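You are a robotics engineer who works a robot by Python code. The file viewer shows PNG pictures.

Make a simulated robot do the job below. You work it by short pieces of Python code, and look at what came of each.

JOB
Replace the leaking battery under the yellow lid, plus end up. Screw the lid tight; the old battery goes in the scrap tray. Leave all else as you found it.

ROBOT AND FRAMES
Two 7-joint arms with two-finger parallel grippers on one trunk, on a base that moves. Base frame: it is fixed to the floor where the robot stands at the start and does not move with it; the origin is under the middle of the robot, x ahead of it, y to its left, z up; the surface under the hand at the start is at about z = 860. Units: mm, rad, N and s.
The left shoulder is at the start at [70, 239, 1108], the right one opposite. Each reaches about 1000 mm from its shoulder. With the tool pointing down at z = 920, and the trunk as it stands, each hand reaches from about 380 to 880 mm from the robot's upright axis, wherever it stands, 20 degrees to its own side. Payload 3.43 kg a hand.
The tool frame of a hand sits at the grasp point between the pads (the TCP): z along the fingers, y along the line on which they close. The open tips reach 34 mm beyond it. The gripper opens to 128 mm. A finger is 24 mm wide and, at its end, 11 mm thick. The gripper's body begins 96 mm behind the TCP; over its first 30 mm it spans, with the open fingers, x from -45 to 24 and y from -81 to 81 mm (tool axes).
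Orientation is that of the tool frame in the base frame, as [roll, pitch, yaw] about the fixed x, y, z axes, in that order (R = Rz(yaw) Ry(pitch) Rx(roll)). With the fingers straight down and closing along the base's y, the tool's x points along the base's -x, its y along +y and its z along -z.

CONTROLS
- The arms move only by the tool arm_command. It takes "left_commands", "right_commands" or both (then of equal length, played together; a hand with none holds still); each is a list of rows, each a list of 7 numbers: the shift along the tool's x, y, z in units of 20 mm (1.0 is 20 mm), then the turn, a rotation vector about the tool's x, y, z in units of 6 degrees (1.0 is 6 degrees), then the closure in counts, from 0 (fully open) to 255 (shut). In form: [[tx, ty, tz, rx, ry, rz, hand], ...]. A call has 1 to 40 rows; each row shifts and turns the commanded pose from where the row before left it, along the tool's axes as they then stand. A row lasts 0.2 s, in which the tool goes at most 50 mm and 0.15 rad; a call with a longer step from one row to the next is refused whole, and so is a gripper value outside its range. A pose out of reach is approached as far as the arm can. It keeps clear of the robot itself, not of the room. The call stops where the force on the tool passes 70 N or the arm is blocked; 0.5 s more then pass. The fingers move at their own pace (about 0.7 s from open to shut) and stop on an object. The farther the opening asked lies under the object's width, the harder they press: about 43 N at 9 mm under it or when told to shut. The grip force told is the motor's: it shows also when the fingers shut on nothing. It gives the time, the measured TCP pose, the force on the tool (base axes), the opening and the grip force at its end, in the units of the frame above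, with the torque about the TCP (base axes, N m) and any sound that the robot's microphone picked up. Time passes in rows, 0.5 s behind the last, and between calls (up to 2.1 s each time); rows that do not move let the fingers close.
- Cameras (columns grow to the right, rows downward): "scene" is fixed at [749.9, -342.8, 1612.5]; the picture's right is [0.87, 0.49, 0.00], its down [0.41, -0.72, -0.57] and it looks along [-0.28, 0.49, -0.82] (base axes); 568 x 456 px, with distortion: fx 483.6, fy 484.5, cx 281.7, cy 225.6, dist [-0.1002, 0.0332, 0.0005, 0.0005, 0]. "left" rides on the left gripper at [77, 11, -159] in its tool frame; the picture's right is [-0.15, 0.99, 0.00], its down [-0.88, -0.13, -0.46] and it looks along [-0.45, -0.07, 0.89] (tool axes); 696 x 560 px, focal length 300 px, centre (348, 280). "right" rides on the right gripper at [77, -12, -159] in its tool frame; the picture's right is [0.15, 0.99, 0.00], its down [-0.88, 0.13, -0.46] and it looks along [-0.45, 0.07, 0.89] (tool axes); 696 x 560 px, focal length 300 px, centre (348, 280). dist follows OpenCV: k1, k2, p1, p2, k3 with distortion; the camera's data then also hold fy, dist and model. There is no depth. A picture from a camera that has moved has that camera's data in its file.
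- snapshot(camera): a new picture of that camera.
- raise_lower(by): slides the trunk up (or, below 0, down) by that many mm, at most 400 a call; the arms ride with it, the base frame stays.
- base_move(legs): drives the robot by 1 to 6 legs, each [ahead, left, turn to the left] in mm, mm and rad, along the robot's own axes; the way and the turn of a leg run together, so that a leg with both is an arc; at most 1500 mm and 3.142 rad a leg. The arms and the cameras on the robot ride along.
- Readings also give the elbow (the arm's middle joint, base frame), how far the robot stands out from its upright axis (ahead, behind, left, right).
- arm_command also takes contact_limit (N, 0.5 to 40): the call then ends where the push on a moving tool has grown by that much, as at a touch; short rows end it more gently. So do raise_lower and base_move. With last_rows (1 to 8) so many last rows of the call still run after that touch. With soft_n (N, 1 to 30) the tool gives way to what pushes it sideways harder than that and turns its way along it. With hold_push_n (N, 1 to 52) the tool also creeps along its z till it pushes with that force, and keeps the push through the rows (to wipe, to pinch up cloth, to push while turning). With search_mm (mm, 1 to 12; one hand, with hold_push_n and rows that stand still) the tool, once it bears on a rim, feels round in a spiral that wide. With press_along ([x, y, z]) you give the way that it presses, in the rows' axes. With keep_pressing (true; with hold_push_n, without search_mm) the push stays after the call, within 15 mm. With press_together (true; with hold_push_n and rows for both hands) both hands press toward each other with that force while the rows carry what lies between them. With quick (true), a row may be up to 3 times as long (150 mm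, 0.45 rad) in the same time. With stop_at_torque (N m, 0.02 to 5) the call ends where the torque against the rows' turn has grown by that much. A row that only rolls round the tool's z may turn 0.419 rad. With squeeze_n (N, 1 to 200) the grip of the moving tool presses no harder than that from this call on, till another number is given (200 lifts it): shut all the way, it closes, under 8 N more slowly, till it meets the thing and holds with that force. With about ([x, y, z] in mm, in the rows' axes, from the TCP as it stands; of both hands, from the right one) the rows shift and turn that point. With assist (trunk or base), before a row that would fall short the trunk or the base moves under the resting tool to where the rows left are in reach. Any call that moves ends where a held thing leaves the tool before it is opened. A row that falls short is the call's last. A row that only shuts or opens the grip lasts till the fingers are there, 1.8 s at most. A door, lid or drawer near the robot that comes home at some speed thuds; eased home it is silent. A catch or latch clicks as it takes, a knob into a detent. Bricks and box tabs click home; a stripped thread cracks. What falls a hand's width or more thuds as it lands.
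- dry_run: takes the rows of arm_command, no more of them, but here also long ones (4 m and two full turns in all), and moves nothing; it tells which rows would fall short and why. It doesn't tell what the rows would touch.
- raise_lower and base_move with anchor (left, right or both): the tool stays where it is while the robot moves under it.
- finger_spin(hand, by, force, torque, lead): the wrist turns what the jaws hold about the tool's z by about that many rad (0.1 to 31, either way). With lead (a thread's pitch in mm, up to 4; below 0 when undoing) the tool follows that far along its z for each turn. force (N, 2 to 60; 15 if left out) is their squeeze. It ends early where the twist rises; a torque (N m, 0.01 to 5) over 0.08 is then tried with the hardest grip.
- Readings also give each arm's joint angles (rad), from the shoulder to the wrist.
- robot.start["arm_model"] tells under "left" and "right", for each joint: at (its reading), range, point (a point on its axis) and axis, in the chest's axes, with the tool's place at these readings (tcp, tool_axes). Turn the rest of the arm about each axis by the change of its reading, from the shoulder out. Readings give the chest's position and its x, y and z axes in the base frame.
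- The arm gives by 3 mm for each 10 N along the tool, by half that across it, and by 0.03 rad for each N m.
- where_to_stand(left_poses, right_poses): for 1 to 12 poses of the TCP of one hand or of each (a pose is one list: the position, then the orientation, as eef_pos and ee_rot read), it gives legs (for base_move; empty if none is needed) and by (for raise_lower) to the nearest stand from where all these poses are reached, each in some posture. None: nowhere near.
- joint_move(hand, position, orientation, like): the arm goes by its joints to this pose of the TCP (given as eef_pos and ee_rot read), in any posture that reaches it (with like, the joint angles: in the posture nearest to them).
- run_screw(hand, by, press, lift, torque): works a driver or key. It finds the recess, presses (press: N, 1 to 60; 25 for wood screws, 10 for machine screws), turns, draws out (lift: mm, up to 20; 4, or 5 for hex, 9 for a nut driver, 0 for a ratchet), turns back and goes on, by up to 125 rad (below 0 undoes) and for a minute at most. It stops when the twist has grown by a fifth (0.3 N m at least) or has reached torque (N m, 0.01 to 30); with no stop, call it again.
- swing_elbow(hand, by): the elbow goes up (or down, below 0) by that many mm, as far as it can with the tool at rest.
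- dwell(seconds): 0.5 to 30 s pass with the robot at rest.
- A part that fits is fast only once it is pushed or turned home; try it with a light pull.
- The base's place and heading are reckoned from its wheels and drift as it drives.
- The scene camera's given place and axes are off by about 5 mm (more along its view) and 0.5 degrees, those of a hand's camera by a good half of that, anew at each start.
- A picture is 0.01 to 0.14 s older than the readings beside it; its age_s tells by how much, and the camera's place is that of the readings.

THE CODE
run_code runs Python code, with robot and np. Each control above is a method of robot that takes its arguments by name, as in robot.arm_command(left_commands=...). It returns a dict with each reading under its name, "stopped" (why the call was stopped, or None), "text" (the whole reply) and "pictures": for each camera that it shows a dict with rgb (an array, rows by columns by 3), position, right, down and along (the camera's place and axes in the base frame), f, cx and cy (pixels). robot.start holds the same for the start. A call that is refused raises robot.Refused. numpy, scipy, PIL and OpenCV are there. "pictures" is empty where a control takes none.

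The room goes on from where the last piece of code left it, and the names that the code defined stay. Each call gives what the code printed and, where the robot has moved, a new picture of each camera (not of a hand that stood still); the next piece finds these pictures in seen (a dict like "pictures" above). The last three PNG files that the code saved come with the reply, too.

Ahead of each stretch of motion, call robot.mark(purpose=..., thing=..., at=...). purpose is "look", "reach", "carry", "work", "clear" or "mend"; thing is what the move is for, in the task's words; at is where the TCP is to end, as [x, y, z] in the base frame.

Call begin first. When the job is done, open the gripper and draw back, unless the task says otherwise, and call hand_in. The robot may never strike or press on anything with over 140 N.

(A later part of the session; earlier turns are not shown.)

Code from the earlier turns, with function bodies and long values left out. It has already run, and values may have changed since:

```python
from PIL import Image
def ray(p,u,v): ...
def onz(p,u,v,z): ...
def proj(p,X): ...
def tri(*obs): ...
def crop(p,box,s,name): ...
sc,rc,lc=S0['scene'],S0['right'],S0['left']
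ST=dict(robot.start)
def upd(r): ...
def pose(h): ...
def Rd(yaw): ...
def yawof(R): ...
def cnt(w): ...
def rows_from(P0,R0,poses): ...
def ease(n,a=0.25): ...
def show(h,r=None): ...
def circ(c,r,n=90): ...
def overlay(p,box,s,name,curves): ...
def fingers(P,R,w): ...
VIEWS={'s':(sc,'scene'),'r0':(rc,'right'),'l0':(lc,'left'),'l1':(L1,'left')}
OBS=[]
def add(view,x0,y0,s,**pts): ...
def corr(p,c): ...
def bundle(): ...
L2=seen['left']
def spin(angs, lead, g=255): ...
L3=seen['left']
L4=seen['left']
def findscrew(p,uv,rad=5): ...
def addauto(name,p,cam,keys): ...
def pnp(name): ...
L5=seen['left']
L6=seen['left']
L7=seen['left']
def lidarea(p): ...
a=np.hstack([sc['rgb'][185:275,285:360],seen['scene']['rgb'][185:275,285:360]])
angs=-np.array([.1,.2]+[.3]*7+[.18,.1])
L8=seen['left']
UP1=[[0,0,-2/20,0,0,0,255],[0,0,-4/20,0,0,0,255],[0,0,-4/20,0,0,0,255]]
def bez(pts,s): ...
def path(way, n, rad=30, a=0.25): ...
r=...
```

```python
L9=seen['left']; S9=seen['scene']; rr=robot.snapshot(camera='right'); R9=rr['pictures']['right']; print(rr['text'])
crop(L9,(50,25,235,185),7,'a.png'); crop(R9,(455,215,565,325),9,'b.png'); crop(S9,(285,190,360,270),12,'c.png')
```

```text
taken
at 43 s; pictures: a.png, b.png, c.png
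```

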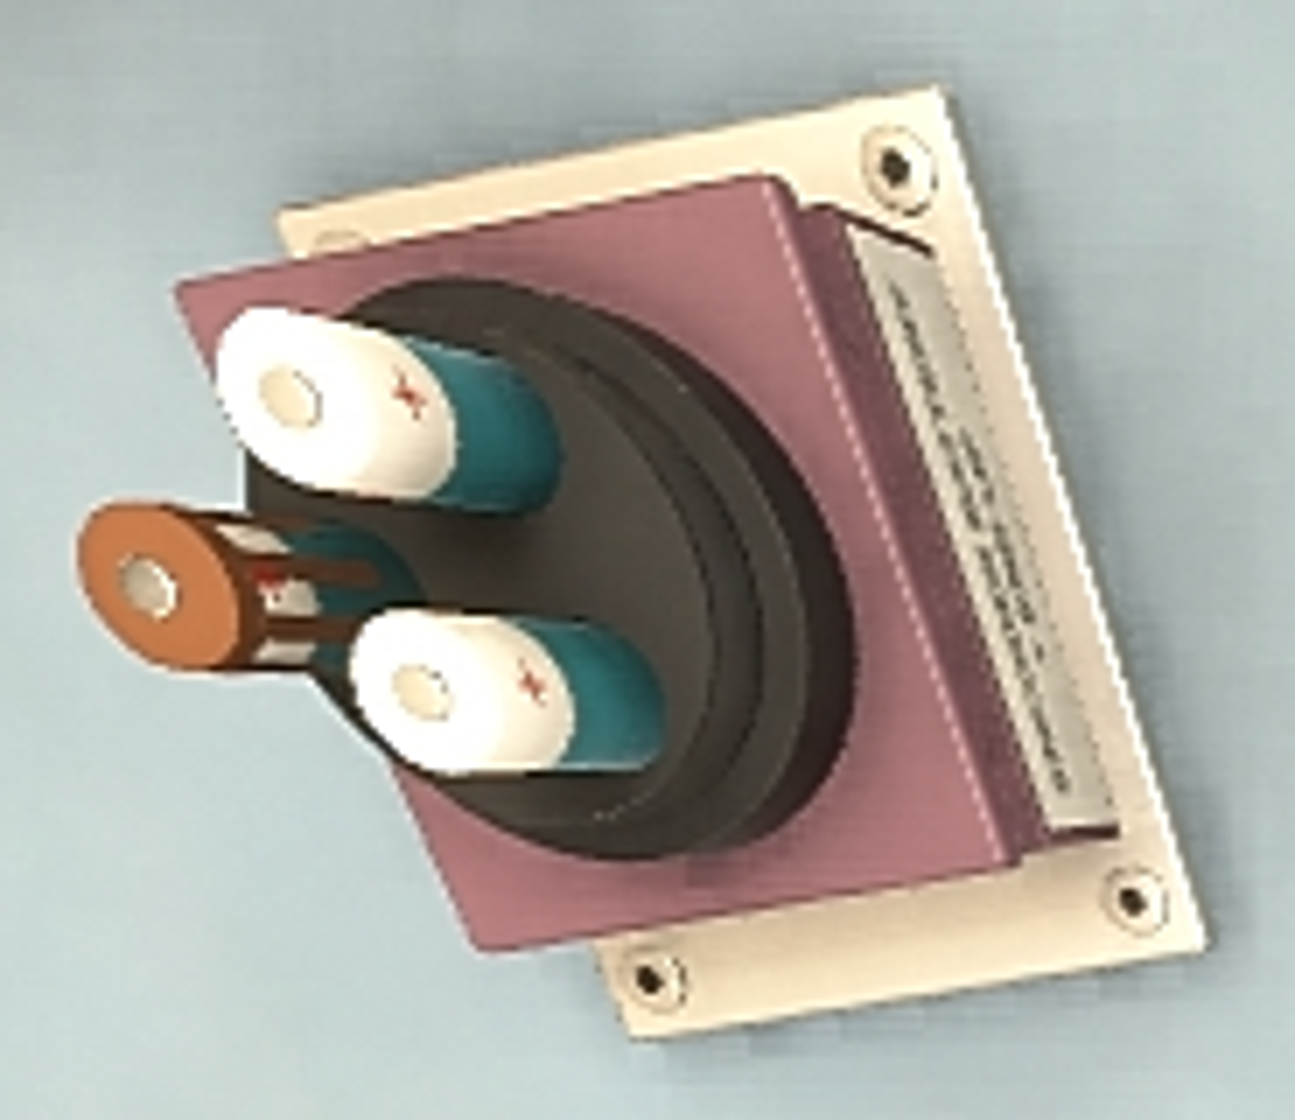

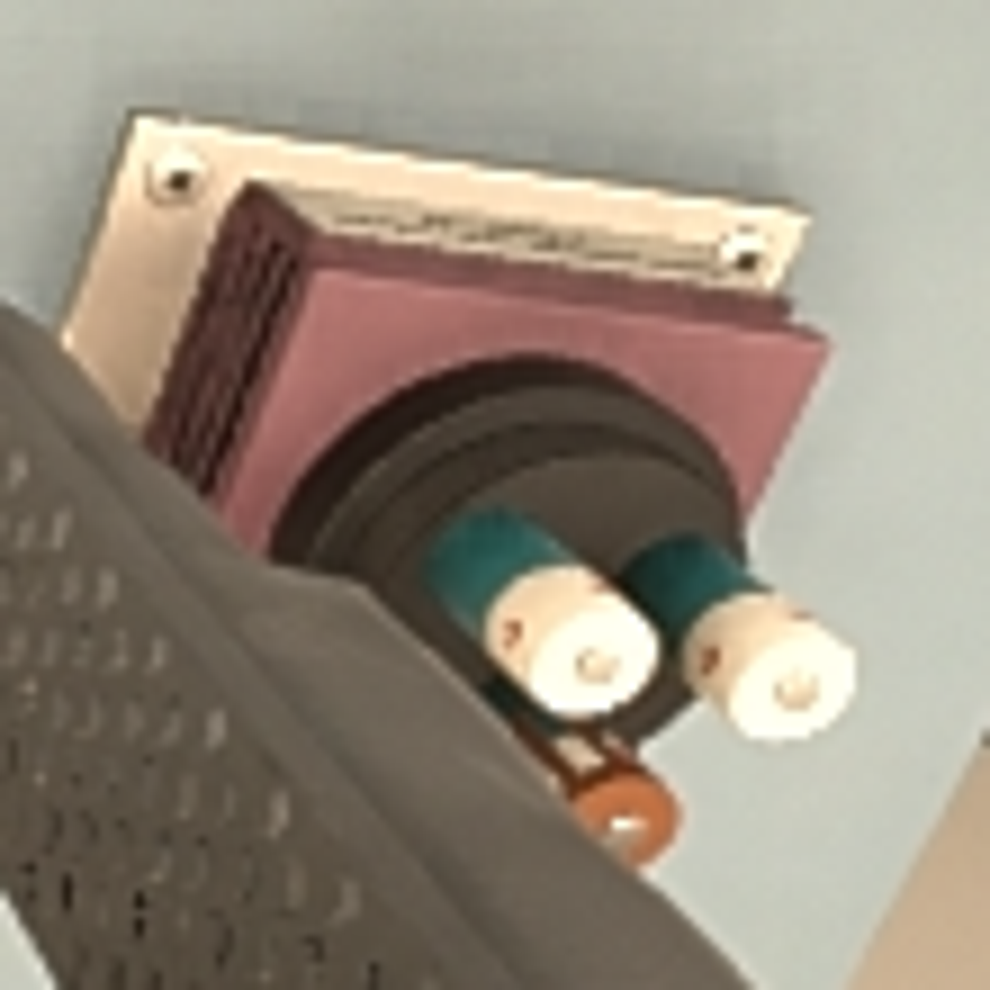

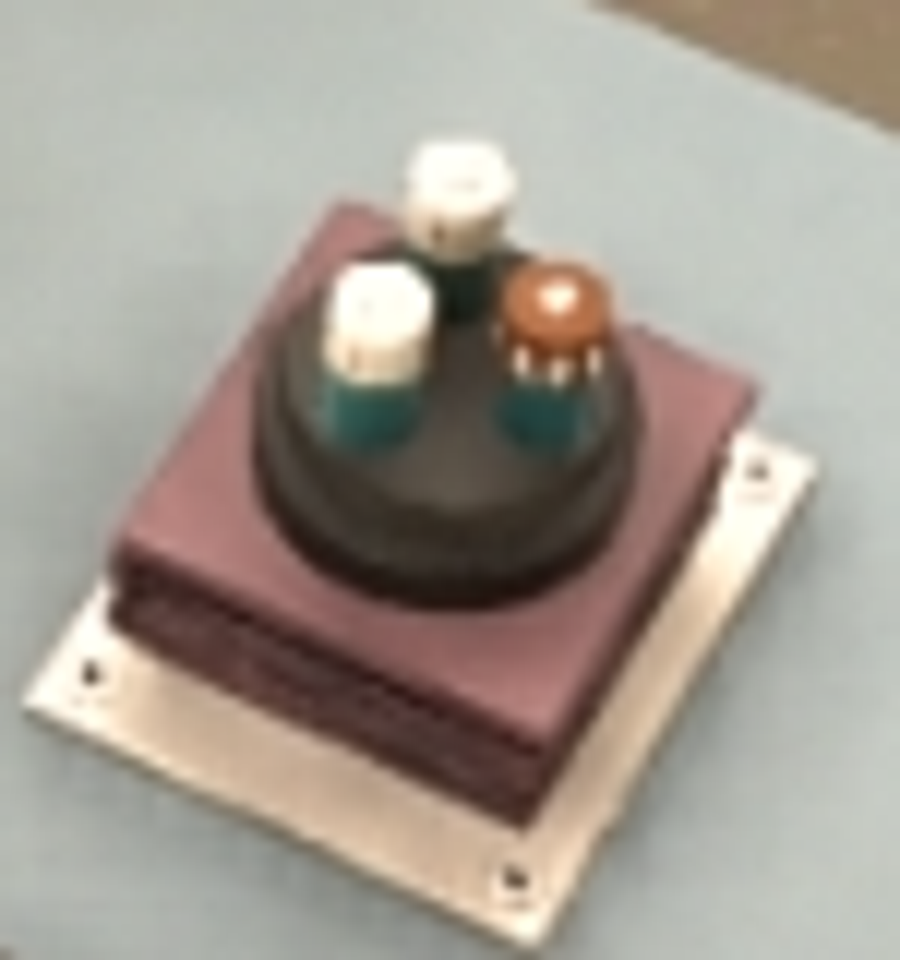

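```python
VIEWS['l9']=(L9,'left');VIEWS['r9']=(R9,'right')
add('l9',50,25,7,E=(895,167),F=(1132,901),H=(650,980),I=(765,176),K=(171,288),M=(478,952),J=(1002,868),b1=(288,397),b2=(419,691),bo=(143,587))
add('r9',455,215,9,E=(178,179),F=(747,258),I=(310,268),J=(832,340),b1=(600,666),b2=(801,690),bo=(627,827))
add('s',285,190,12,J=(345,199),b1=(381,300),b2=(461,177),bo=(559,297))
addauto('r9',R9,'right','ABCD'); addauto('l8',L8,'left','ABCDEG')
CAL,Q,X=bundle()
for k in X: print(k,X[k])
cen=(X['b1']+X['b2']+X['bo'])/3; print(cen,[ (np.linalg.norm((X[k]-cen)[:2]),np.degrees(np.arctan2(*(X[k]-cen)[1::-1]))) for k in('b1','b2','bo')])
cs=[circ([*X[k][:2],z],7.2,40) for k in('b1','b2','bo') for z in(X[k][2]-1.2,920)]+[circ([*cen[:2],920],24),circ([*cen[:2],910],28.5)]
overlay(Q['l9'],(50,25,235,185),7,'a.png',cs); overlay(Q['r9'],(455,215,565,325),9,'b.png',cs)
```

```text
r9 A [435.79 216.74] [431.07 218.25  24.43]
r9 B [407.29 212.58] [411.71 207.4   21.55]
r9 C [399.56 245.8 ] [394.69 248.66  16.43]
r9 D [426.5  249.57] [429.09 253.15  25.32]
l8 A [402.49  87.26] [404.17  86.16  54.47]
l8 B [399.12  22.64] [400.99  20.72  52.38]
l8 C [332.85  34.77] [334.17  33.4   77.43]
l8 D [340.98  97.45] [342.28  96.51  77.85]
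l8 E [386.39 171.78] [388.01 171.08  73.4 ]
l8 G [297.65 185.03] [298.66 184.59  80.06]
cost 210.32788873020004 148
scene [-0.3  -1.88  0.81 -4.16  1.07 -2.64] [2.86 3.13 2.78 3.77 3.4  2.8 ]
left [-1.29  0.28  0.39  0.78 -3.23  5.35] [0.44 0.93 1.62 1.82 1.46 1.7 ]
right [ 0.42  1.95  1.46 -0.69  2.15  7.07] [1.19 1.38 1.72 3.03 3.   2.69]
sd pt [0.38 0.28 1.88]
A [521.11  18.   869.42]
B [521.06 -18.03 868.96]
C [565.09 -17.86 869.01]
D [565.08  18.17 869.96]
E [536.8   72.94 869.1 ]
F [536.64 156.62 869.71]
G [608.71  73.11 869.77]
H [608.59 156.79 869.11]
I [537.94  79.2  899.79]
J [537.78 150.1  901.24]
K [608.27  79.54 900.35]
M [608.05 149.83 900.48]
N [542.84  -0.19 881.23]
b1 [565.44 102.04 951.41]
b2 [565.25 126.92 951.8 ]
bo [587.14 114.56 951.79]
[572.61 114.51 951.67] [(np.float64(14.37957747180519), np.float64(-119.91171855578351)), (np.float64(14.427344648530578), np.float64(120.65124138550178)), (np.float64(14.525906338790593), np.float64(0.20705624351496235))]
at 43 s; pictures: a.png, b.png
```

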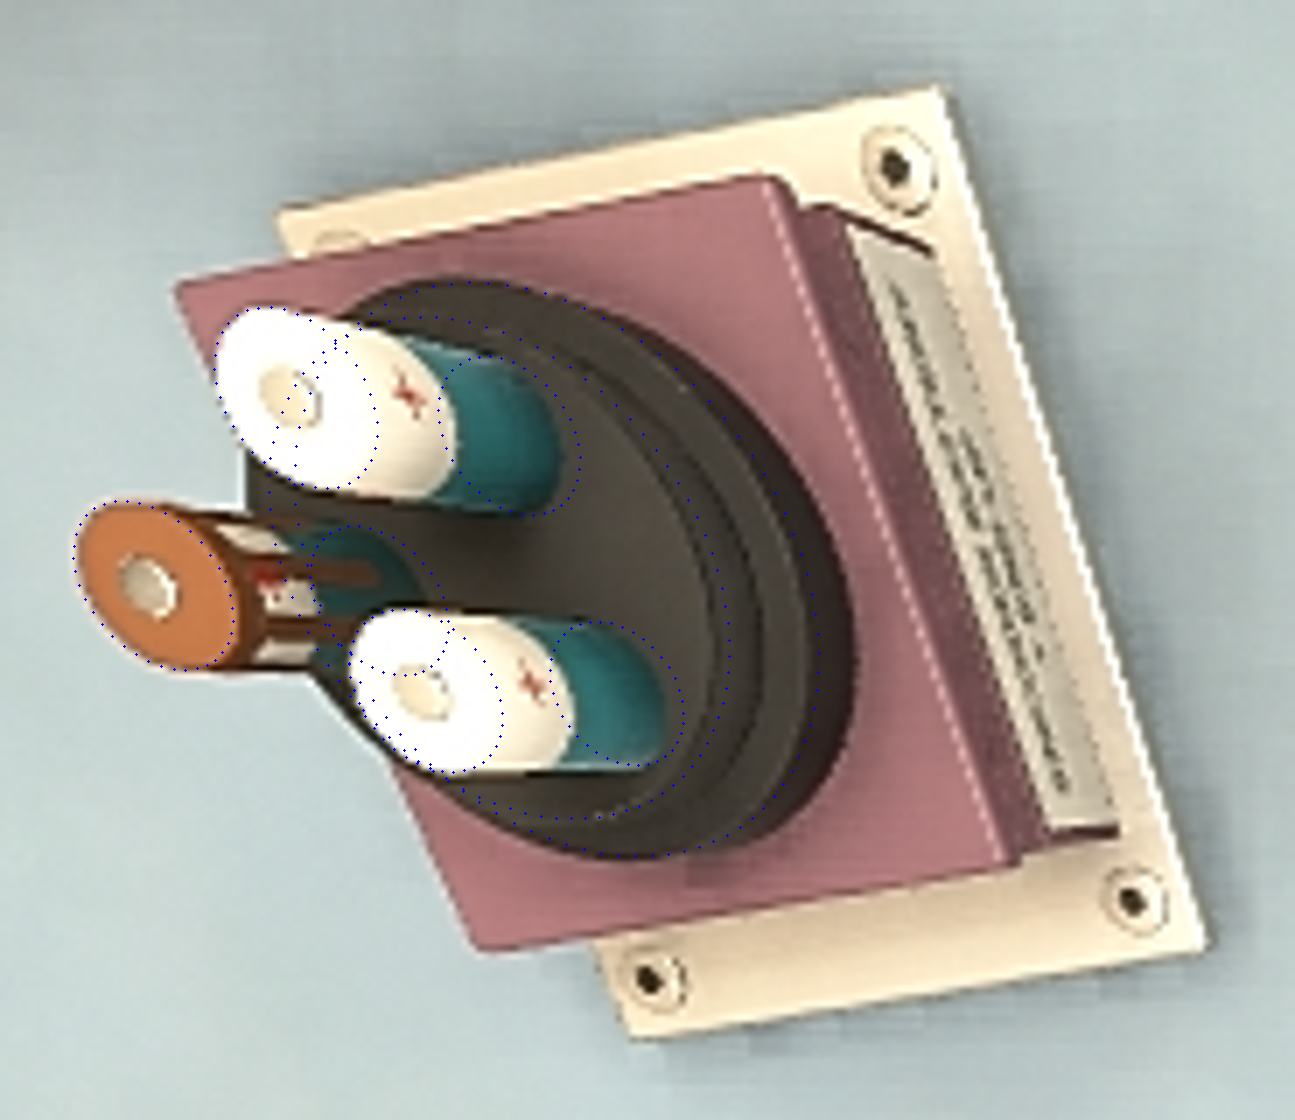

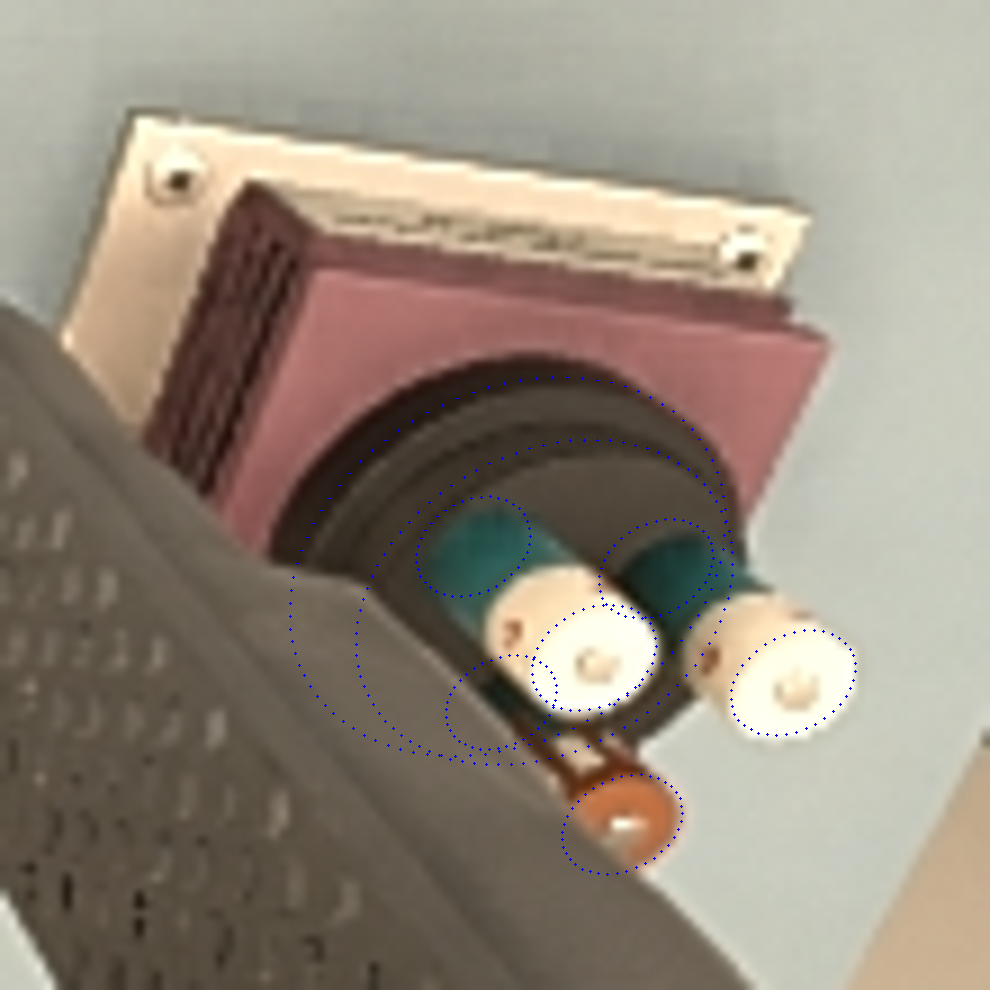

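```python
OBS[:]=[o for o in OBS if not(o[0]=='r9' and o[1] in 'ABCD')]
CAL,Q,X=bundle()
for k in('A','E','b1','b2','bo'): print(k,X[k])
robot.mark(purpose="reach",thing="leaking battery",at=[590,115,964])
P0,R0=pose('right'); P1=np.array([X['bo'][0]+3,X['bo'][1],1000.])
ps=[(P0+(P1-P0)*np.array([s,s,s**2]),Rd(0),cnt(128-92*s)) for s in ease(10,0.35)]
rows=rows_from(P0,R0,ps); print(robot.dry_run(right_commands=rows)['text'])
r=upd(robot.arm_command(right_commands=rows)); print(r['text']); show('right')
```

```text
cost 44.02651489056505 140
scene [-0.26 -2.51  0.19 -4.88  0.98 -2.92] [2.86 3.2  2.78 3.84 3.39 2.79]
left [-1.31  0.38  0.51  1.37 -3.17  5.28] [0.44 0.93 1.62 1.82 1.46 1.67]
right [ 0.6   1.71  1.47 -3.05  2.07  3.98] [1.19 1.39 1.72 3.14 2.99 2.49]
sd pt [0.38 0.28 1.88]
A [521.05  18.01 869.29]
E [536.84  72.91 869.11]
b1 [565.42 102.12 951.53]
b2 [565.21 126.99 951.93]
bo [587.07 114.66 951.96]
every row is in reach
time: 46.5
left_eef_pos: [410.4, 230.5, 1029.4]
left_ee_rot: [3.141, 0.001, -1.561]
left_wrist_force: [-0.2, -0.4, 0.2]
left_ft_torque: [-0.02, -0.01, 0.02]
left_gripper_width: 56.6
left_grip_force: 42.6
left_joint angles: [2.143, 0.901, -1.731, 2.334, 2.025, -1.546, 2.979]
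left_elbow: [321.1, 554.0, 1265.1]
right_eef_pos: [589.7, 114.2, 1000.4]
right_ee_rot: [3.139, -0.001, -3.139]
right_wrist_force: [0.2, -0.1, 0.2]
right_ft_torque: [0.0, 0.01, 0.02]
right_gripper_width: 35.2
right_grip_force: 0.0
right_joint angles: [1.78, 0.007, -1.513, 1.37, -1.379, 1.665, -1.765]
right_elbow: [488.7, -209.4, 1197.2]
right joints allow a turn about the tool's z of: [5.236, -1.222]
trunk travel left (down, up): [-588.0, 352.0]
robot x, y, heading: [0.7, -0.0, -0.004]
stands out: [635.0, 299.0, 631.0, 299.0]
chest position: [4.5, 1.4, 1108.5]
chest axes: [[1.0, 0.0, -0.0041], [0.0, 1.0, -0.0016], [0.0041, 0.0016, 1.0]]
t 46.5 stopped None pos [ 589.7  114.2 1000.4] yaw 0.003 z-axis [-0.001, 0.0026, -1.0] F [0.2, -0.1, 0.2] T [0.0, 0.01, 0.02] w 35.2 gf 0.0 q [1.78, 0.007, -1.513, 1.37, -1.379, 1.665, -1.765]
at 47 s; pictures: scene, right
```

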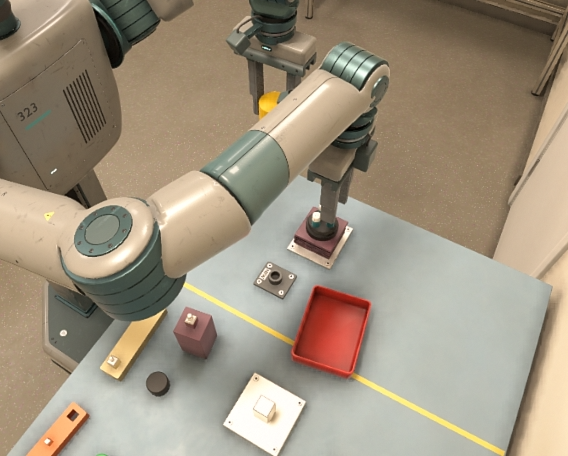

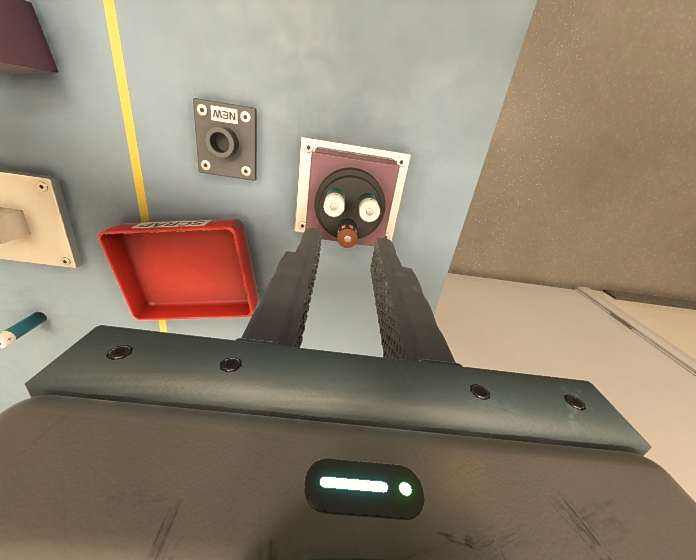

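```python
R10=seen['right']; R10pose=pose('right'); L10=robot.snapshot(camera='left')['pictures']['left']
addauto('r10',R10,'right','ABCDEFG'); addauto('l10',L10,'left','EFH')
CAL,Q,X=bundle()
for k in('A','E','b1','b2','bo'): print(k,X[k])
cs=[circ([*X[k][:2],X[k][2]-1.2],7.2,40) for k in('b1','b2','bo')]
overlay(Q['r10'],(285,125,425,290),7,'a.png',cs+fingers(*R10pose,35.2)); overlay(Q['l10'],(0,0,240,200),5,'b.png',cs+fingers(*R10pose,35.2)); crop(R10,(0,290,80,370),10,'c.png')
```

```text
r10 A [246.18 117.33] [244.83 116.63  54.11]
r10 B [202.62 110.32] [201.35 109.43  57.53]
r10 C [206.49 165.62] [205.05 164.81  52.02]
r10 D [246.63 171.76] [245.29 170.79  49.09]
r10 E [309.53 147.78] [308.07 147.06  68.64]
r10 F [402.44 162.28] [401.04 161.71  64.7 ]
r10 G [303.35 226.36] [301.76 225.5   47.15]
l10 E [177.23  47.52] [176.27  47.43  75.68]
l10 F [211.28 152.73] [210.55 152.85  69.1 ]
l10 H [142.1  163.96] [141.34 163.86  69.25]
cost 47.368865710011285 160
scene [-0.45 -3.08  2.12 -5.07  1.39 -2.46] [2.84 3.25 2.57 3.87 3.38 2.69]
left [-1.16  0.45  0.63  1.02 -3.8   5.88] [0.42 0.91 1.58 1.69 1.35 1.38]
right [ 2.12  2.58  1.85 -1.79  0.41  3.06] [0.8  1.19 1.61 2.82 1.99 1.68]
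sd pt [0.37 0.27 1.82]
A [521.12  18.34 870.  ]
E [536.87  73.05 869.77]
b1 [565.32 102.19 952.05]
b2 [565.16 127.   952.39]
bo [586.93 114.68 952.49]
at 47 s; pictures: a.png, b.png, c.png
```

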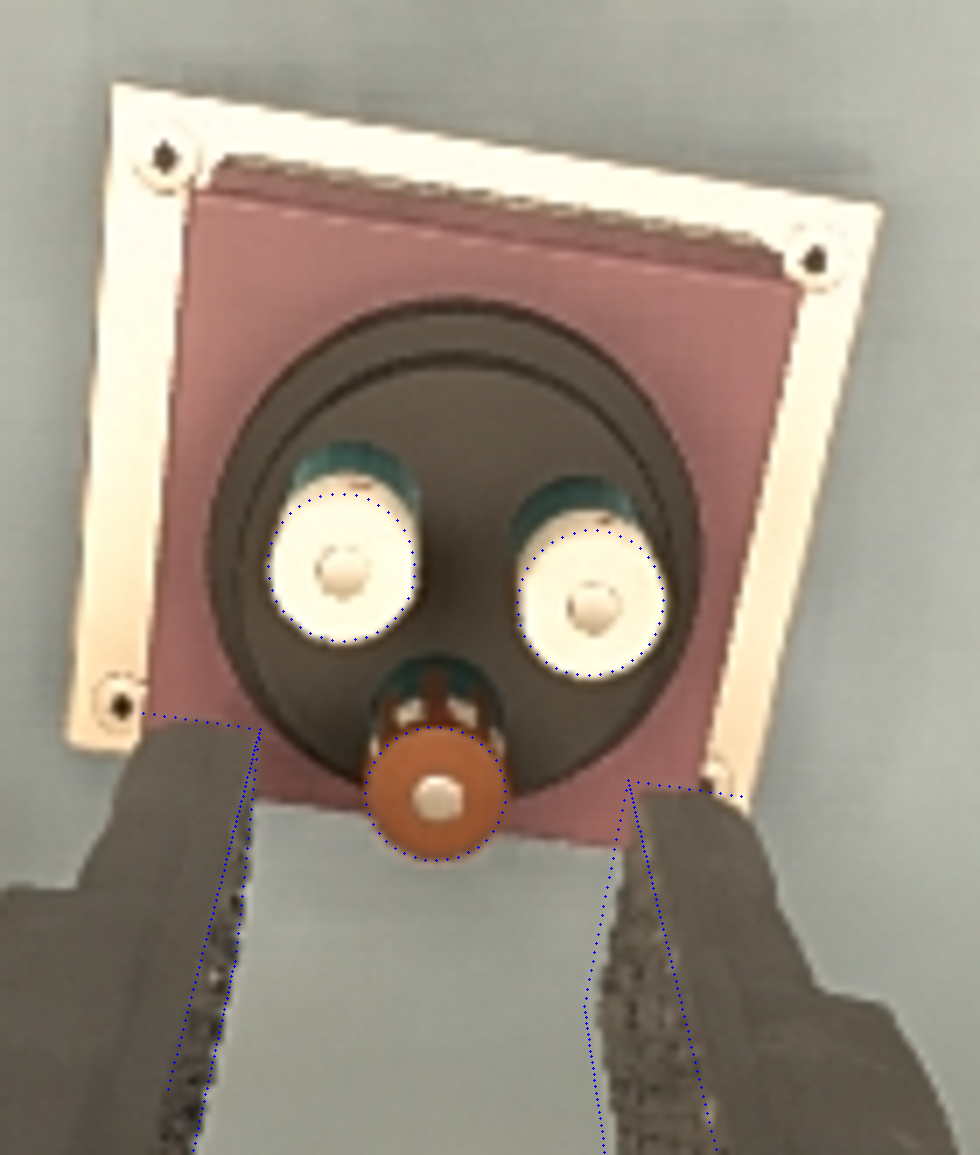

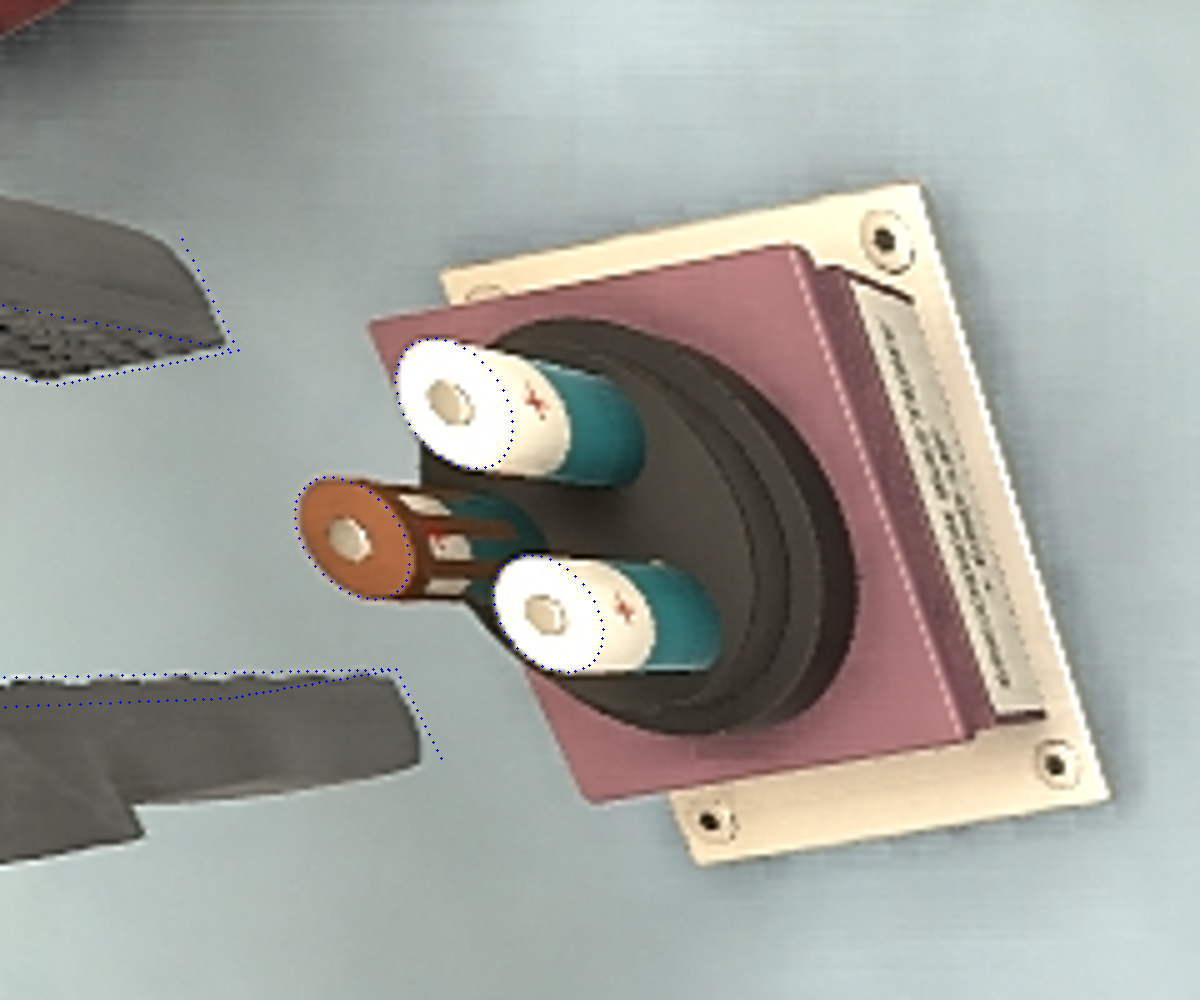

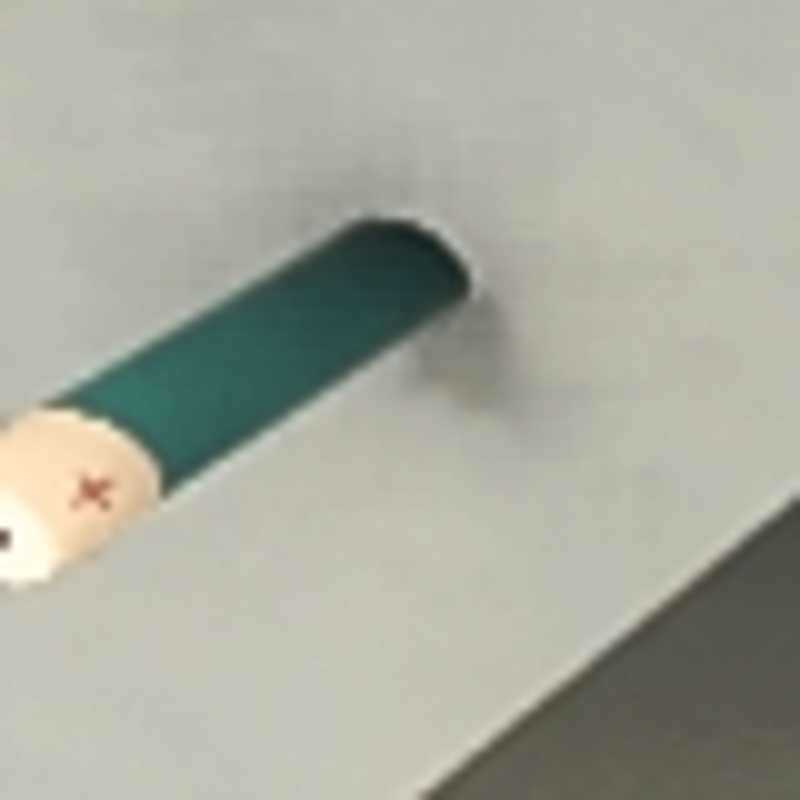

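```python
robot.mark(purpose="reach",thing="leaking battery",at=[589.7,114.6,964])
P0,R0=pose('right'); P1=np.array([589.6,114.5,964.])
ps=[(P0+(P1-P0)*s,R0,cnt(36-8*s)) for s in ease(5,0.35)]
rows=rows_from(P0,R0,ps)+[[0,0,0,0,0,0,cnt(28)]]+[[0,0,0,0,0,0,255]]*3
r=upd(robot.arm_command(right_commands=rows,squeeze_n=28)); print(r['text']); show('right')
L11=robot.snapshot(camera='left')['pictures']['left']; crop(L11,(0,0,240,200),5,'b.png')
```

```text
time: 49.4
left_eef_pos: [410.4, 230.5, 1029.4]
left_ee_rot: [3.141, 0.001, -1.561]
left_wrist_force: [0.3, -0.3, -0.8]
left_mean force: [-0.11, 0.1, -0.44]
left_ft_torque: [-0.02, 0.0, 0.02]
left_gripper_width: 56.6
left_grip_force: 43.7
left_joint angles: [2.143, 0.901, -1.731, 2.334, 2.025, -1.546, 2.979]
left_elbow: [321.1, 554.0, 1265.1]
right_eef_pos: [589.8, 115.3, 964.1]
right_ee_rot: [3.14, 0.0, -3.139]
right_wrist_force: [0.7, 0.2, -0.8]
right_mean force: [-0.15, 0.06, -0.13]
right_ft_torque: [-0.02, -0.01, -0.01]
right_gripper_width: 13.0
right_grip_force: 27.2
right_joint angles: [1.733, 0.012, -1.543, 1.396, -1.421, 1.625, -1.752]
right_elbow: [492.8, -212.3, 1177.1]
right joints allow a turn about the tool's z of: [5.236, -1.222]
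trunk travel left (down, up): [-588.0, 352.0]
robot x, y, heading: [0.7, -0.0, -0.004]
stands out: [635.0, 299.0, 631.0, 300.0]
chest position: [4.5, 1.4, 1108.5]
chest axes: [[1.0, 0.0, -0.0041], [0.0, 1.0, -0.0016], [0.0041, 0.0016, 1.0]]
t 49.4 stopped None pos [589.8 115.3 964.1] yaw 0.003 z-axis [-0.0, 0.0016, -1.0] F [0.7, 0.2, -0.8] T [-0.02, -0.01, -0.01] w 13.0 gf 27.2 q [1.733, 0.012, -1.543, 1.396, -1.421, 1.625, -1.752]
at 49 s; pictures: scene, right, b.png
```

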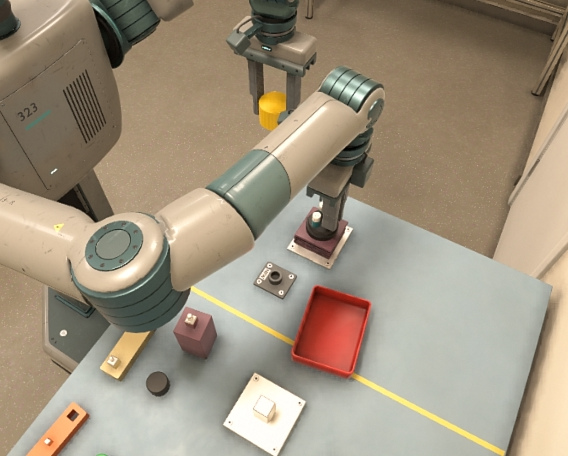

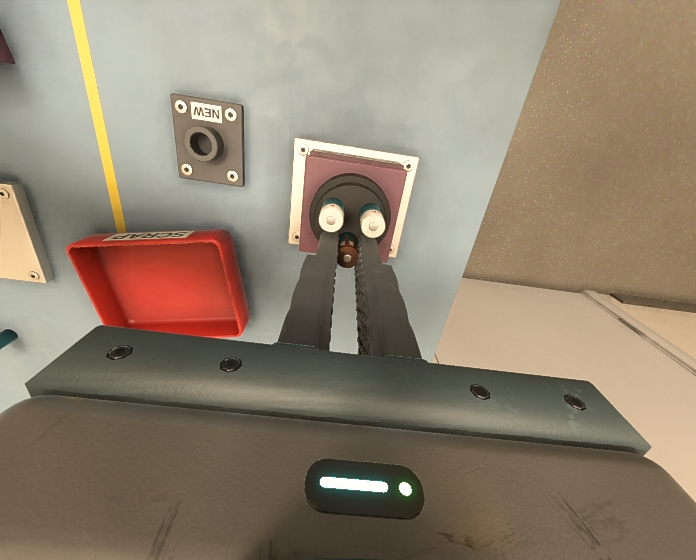

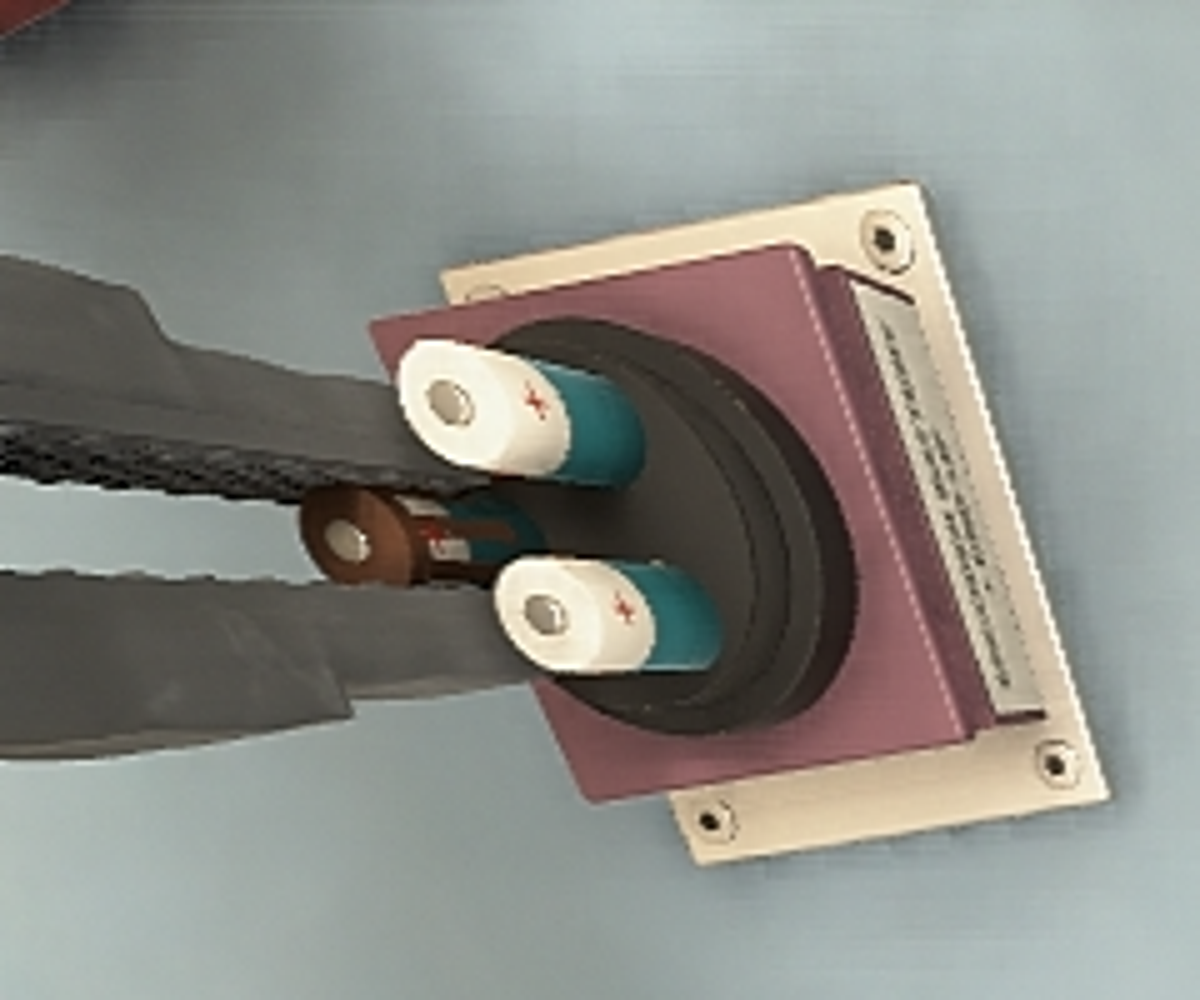

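```python
R11=seen['right']; GOLD=pose('right')
robot.mark(purpose="carry",thing="old battery to the scrap tray",at=[673,-42,930])
rows=[[0,0,-d/20,0,0,0,255] for d in(2,4,6,8,8,5)]
r=upd(robot.arm_command(right_commands=rows,contact_limit=25)); print(r['text']); show('right')
L12=robot.snapshot(camera='left')['pictures']['left']; crop(L12,(0,0,240,200),5,'b.png')
for a,b in [((316,286),(241,220)),((371,301),(258,316)),((350,377),(133,319)),((291,357),(99,231))]: print(tri((Q['s'],*a),(Q['r10'],*b)))
print('table',tri((Q['r0'],683.5,76),(Q['l0'],259,90),(Q['l1'],375,359)))
print('new',tri((Q['l0'],56,431),(Q['r10'],0,343.5)))
```

```text
time: 51.4
left_eef_pos: [410.4, 230.5, 1029.4]
left_ee_rot: [3.141, 0.001, -1.561]
left_wrist_force: [0.4, -0.3, -0.3]
left_ft_torque: [-0.01, -0.02, -0.03]
left_gripper_width: 56.6
left_grip_force: 42.4
left_joint angles: [2.143, 0.901, -1.731, 2.334, 2.025, -1.546, 2.979]
left_elbow: [321.1, 554.0, 1265.1]
right_eef_pos: [590.0, 113.3, 996.3]
right_ee_rot: [3.14, 0.0, -3.139]
right_wrist_force: [-0.3, 0.0, 0.1]
right_ft_torque: [-0.02, 0.01, 0.01]
right_gripper_width: 13.0
right_grip_force: 27.0
right_joint angles: [1.773, 0.007, -1.513, 1.37, -1.386, 1.665, -1.765]
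right_elbow: [487.9, -208.2, 1197.3]
right joints allow a turn about the tool's z of: [5.236, -1.222]
trunk travel left (down, up): [-588.0, 352.0]
robot x, y, heading: [0.7, -0.0, -0.004]
stands out: [635.0, 299.0, 631.0, 299.0]
chest position: [4.5, 1.5, 1108.5]
chest axes: [[1.0, 0.0, -0.0041], [0.0, 1.0, -0.0016], [0.0041, 0.0016, 1.0]]
t 51.4 stopped None pos [590.  113.3 996.3] yaw 0.003 z-axis [-0.0, 0.0016, -1.0] F [-0.3, 0.0, 0.1] T [-0.02, 0.01, 0.01] w 13.0 gf 27.0 q [1.773, 0.007, -1.513, 1.37, -1.386, 1.665, -1.765]
(array([611.15,  17.43, 877.63]), [2.5, 2.5])
(array([707.92,  35.05, 888.41]), [1.5, 1.5])
(array([731.34, -97.28, 889.01]), [0.8, 0.8])
(array([ 636.99, -113.31,  885.16]), [0.6, 0.6])
table (array([355.44, 246.08, 835.61]), [16.8, 21.3, 32.9])
new (array([ 747.2 , -197.42,  929.26]), [0.1, 0.1])
at 51 s; pictures: scene, right, b.png
```

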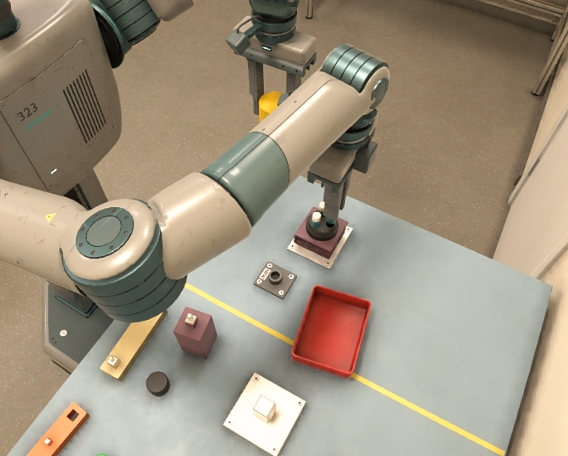

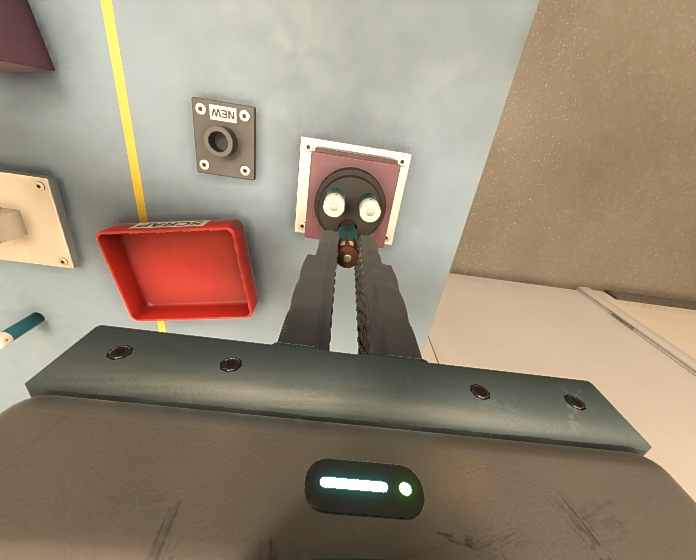

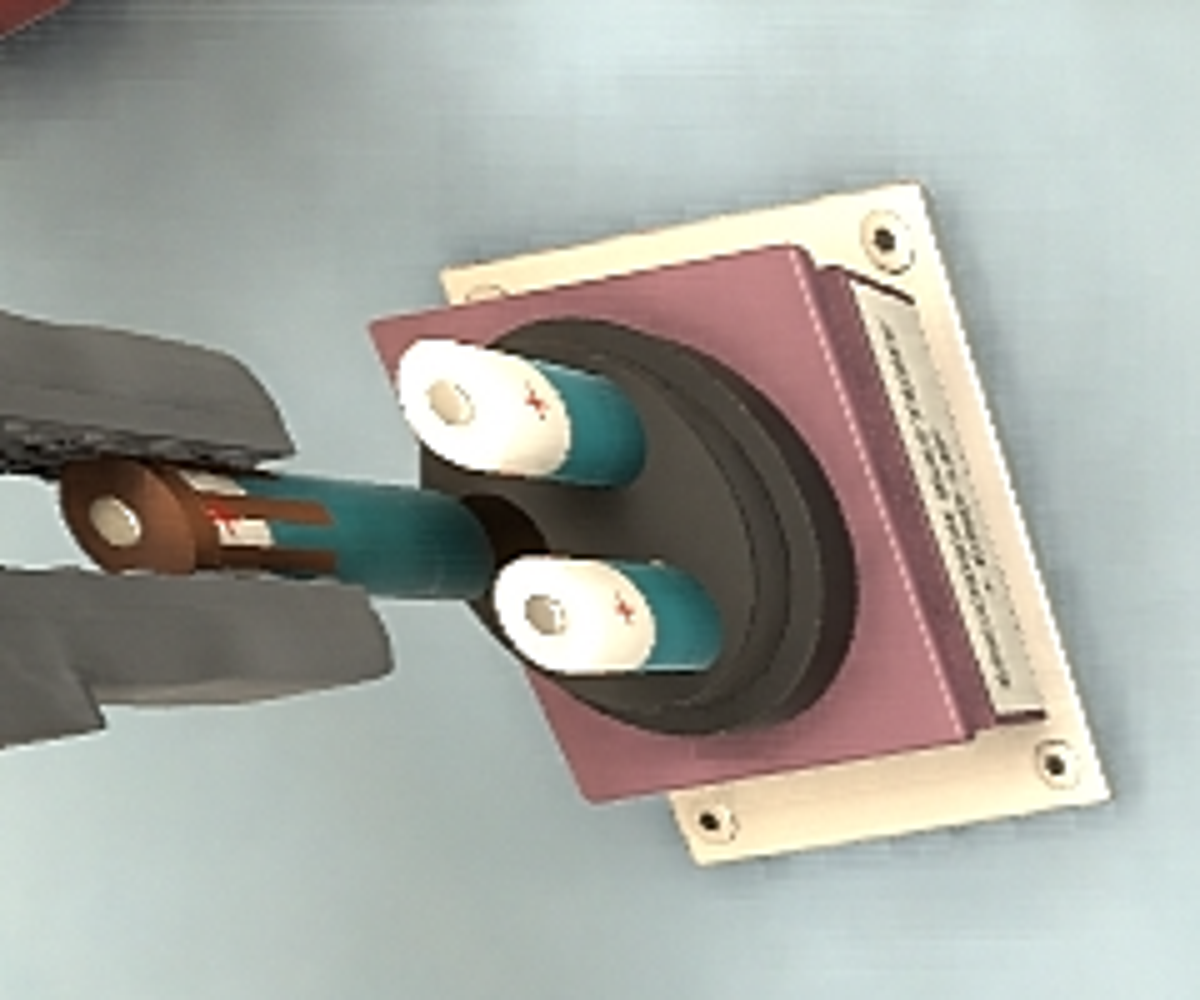

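```python
R12=seen['right']; OLDUP=pose('right')
P0,R0=pose('right'); pts,S=path([P0,[615,110,1010],[674,-40,990],[674,-40,940]],12,rad=35,a=.35)
r=upd(robot.arm_command(right_commands=rows_from(P0,R0,[(p,R0,255) for p in pts]))); show('right')
if not r['stopped'] and abs(r['right_wrist_force'][2])<2:
    r=upd(robot.arm_command(right_commands=[[0,0,d/20,0,0,0,255] for d in [3,3]+[1.2]*9],contact_limit=2.5)); print(r['text']); show('right')
```

```text
t 54.4 stopped None pos [671.6 -39.8 941.3] yaw 0.003 z-axis [-0.0, 0.0016, -1.0] F [-0.4, -0.5, -0.8] T [-0.01, 0.01, -0.02] w 13.0 gf 27.0 q [1.689, 0.279, -1.571, 1.381, -1.468, 1.621, -2.039]
time: 57.0
left_eef_pos: [410.4, 230.5, 1029.3]
left_ee_rot: [3.139, 0.001, -1.561]
left_wrist_force: [-1.1, -0.6, 0.0]
left_ft_torque: [0.02, -0.01, 0.02]
left_gripper_width: 56.6
left_grip_force: 42.7
left_joint angles: [2.143, 0.902, -1.731, 2.334, 2.025, -1.548, 2.979]
left_elbow: [318.4, 555.0, 1261.1]
right_eef_pos: [672.3, -39.6, 927.2]
right_ee_rot: [3.14, 0.0, -3.139]
right_wrist_force: [-0.4, 0.2, 0.8]
right_ft_torque: [0.0, 0.01, -0.04]
right_gripper_width: 13.0
right_grip_force: 27.1
right_joint angles: [1.674, 0.279, -1.58, 1.384, -1.48, 1.607, -2.037]
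right_elbow: [490.1, -326.2, 1149.4]
right joints allow a turn about the tool's z of: [5.061, -0.873]
trunk travel left (down, up): [-589.0, 351.0]
robot x, y, heading: [0.7, -0.0, -0.004]
stands out: [725.0, 299.0, 630.0, 395.0]
chest position: [4.1, 1.1, 1107.9]
chest axes: [[1.0, 0.0, -0.0042], [0.0, 1.0, -0.001], [0.0042, 0.001, 1.0]]
stopped in row 11 (right hand): the force on the tool changed by as much as was asked; the commanded pose now lies on the row's line, as far along as the tool got
t 57.0 stopped stopped in row 11 (right hand): the force on the tool changed by as much as was asked; the commanded pose now lies on the row's line, as far along as the tool got pos [672.3 -39.6 927.2] yaw 0.003 z-axis [-0.0, 0.0016, -1.0] F [-0.4, 0.2, 0.8] T [0.0, 0.01, -0.04] w 13.0 gf 27.1 q [1.674, 0.279, -1.58, 1.384, -1.48, 1.607, -2.037]
at 57 s; pictures: scene, right
```

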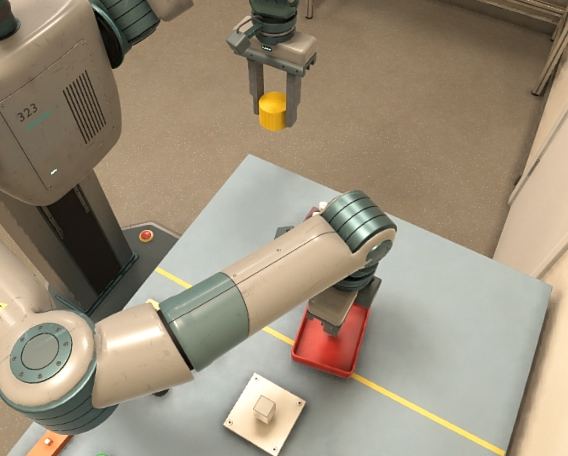

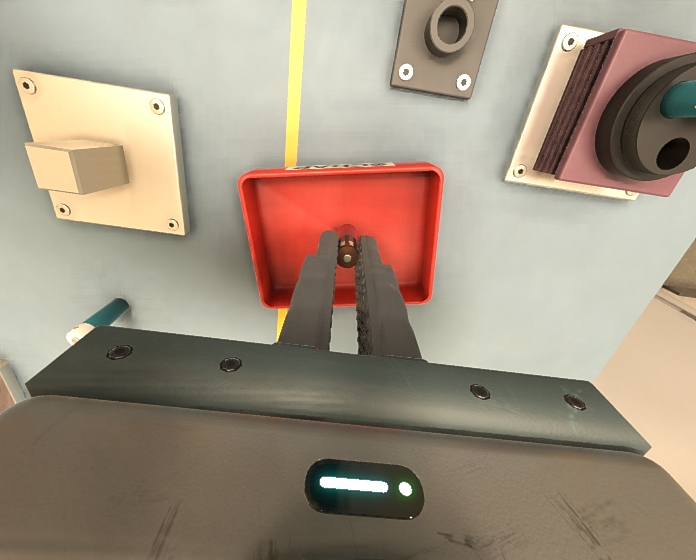

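```python
R13=seen['right']; addauto('r13',R13,'right','CDEG'); addauto('r11',R11,'right','ABCDEFG'); addauto('r12',R12,'right','ABCDEFG')
CAL,Q,X=bundle()
for k in('A','E','b1','b2','bo'): print(k,X[k])
nb=tri((Q['l0'],56,431),(Q['r10'],0,343.5),(Q['r13'],72,338)); print(nb)
for v,uv in(('l0',(56,431)),('r10',(0,343.5)),('r13',(72,338))): print(onz(Q[v],*uv,912))
c=onz(Q['r13'],72,338,912)
cs=[circ([*c[:2],z],7.1,40) for z in(861.5,910.8)]
overlay(Q['r13'],(50,280,150,360),10,'a.png',cs); overlay(Q['r10'],(0,290,80,370),10,'c.png',cs)
overlay(Q['r13'],(590,60,696,200),8,'b.png',[circ([*X['bo'][:2],922],7.6,40)])
```

```text
r13 C [405.39  70.12] [405.85  71.36  57.2 ]
r13 D [463.12  80.29] [463.3   82.13  61.17]
r13 E [569.51  39.21] [570.09  41.92  68.9 ]
r13 G [520.19 169.22] [520.11 171.1   82.55]
r11 A [230.15 115.23] [229.86 114.39  66.09]
r11 B [180.26 107.16] [179.94 106.33  69.64]
r11 C [186.42 169.94] [186.07 169.19  66.5 ]
r11 D [231.94 176.8 ] [231.71 175.96  65.01]
r11 E [302.72 149.87] [302.53 149.39  68.07]
r11 F [407.99 166.33] [408.17 165.79  71.05]
r11 G [296.53 237.44] [296.24 236.77  55.18]
r12 A [242.99 115.56] [243.84 115.63  54.61]
r12 B [199.11 108.48] [199.77 108.34  59.97]
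r12 C [203.22 164.31] [203.59 164.38  49.17]
r12 D [243.68 170.45] [244.38 170.31  51.32]
r12 E [306.92 146.28] [307.82 146.63  66.6 ]
r12 F [400.6  160.96] [401.92 161.26  67.18]
r12 G [300.93 225.54] [301.43 225.78  53.21]
cost 56.89137532384444 196
scene [-0.63 -3.59  1.4  -5.74  1.52 -3.32] [2.84 3.32 2.48 3.94 3.38 2.63]
left [-1.17  0.49  0.55  1.3  -3.67  5.41] [0.41 0.88 1.54 1.63 1.3  1.26]
right [ 1.74  1.75  1.66 -4.58  1.46  1.14] [0.54 0.99 1.55 2.29 1.49 1.39]
sd pt [0.37 0.26 1.77]
A [521.19  18.23 869.93]
E [536.98  73.01 869.72]
b1 [565.27 102.22 952.13]
b2 [565.05 127.03 952.5 ]
bo [586.84 114.73 952.61]
(array([ 769.22, -229.2 ,  908.23]), [1.7, 2.8, 2.1])
[ 766.89 -226.16  912.  ]
[ 765.37 -220.41  912.  ]
[ 763.91 -226.48  912.  ]
at 57 s; pictures: a.png, c.png, b.png
```

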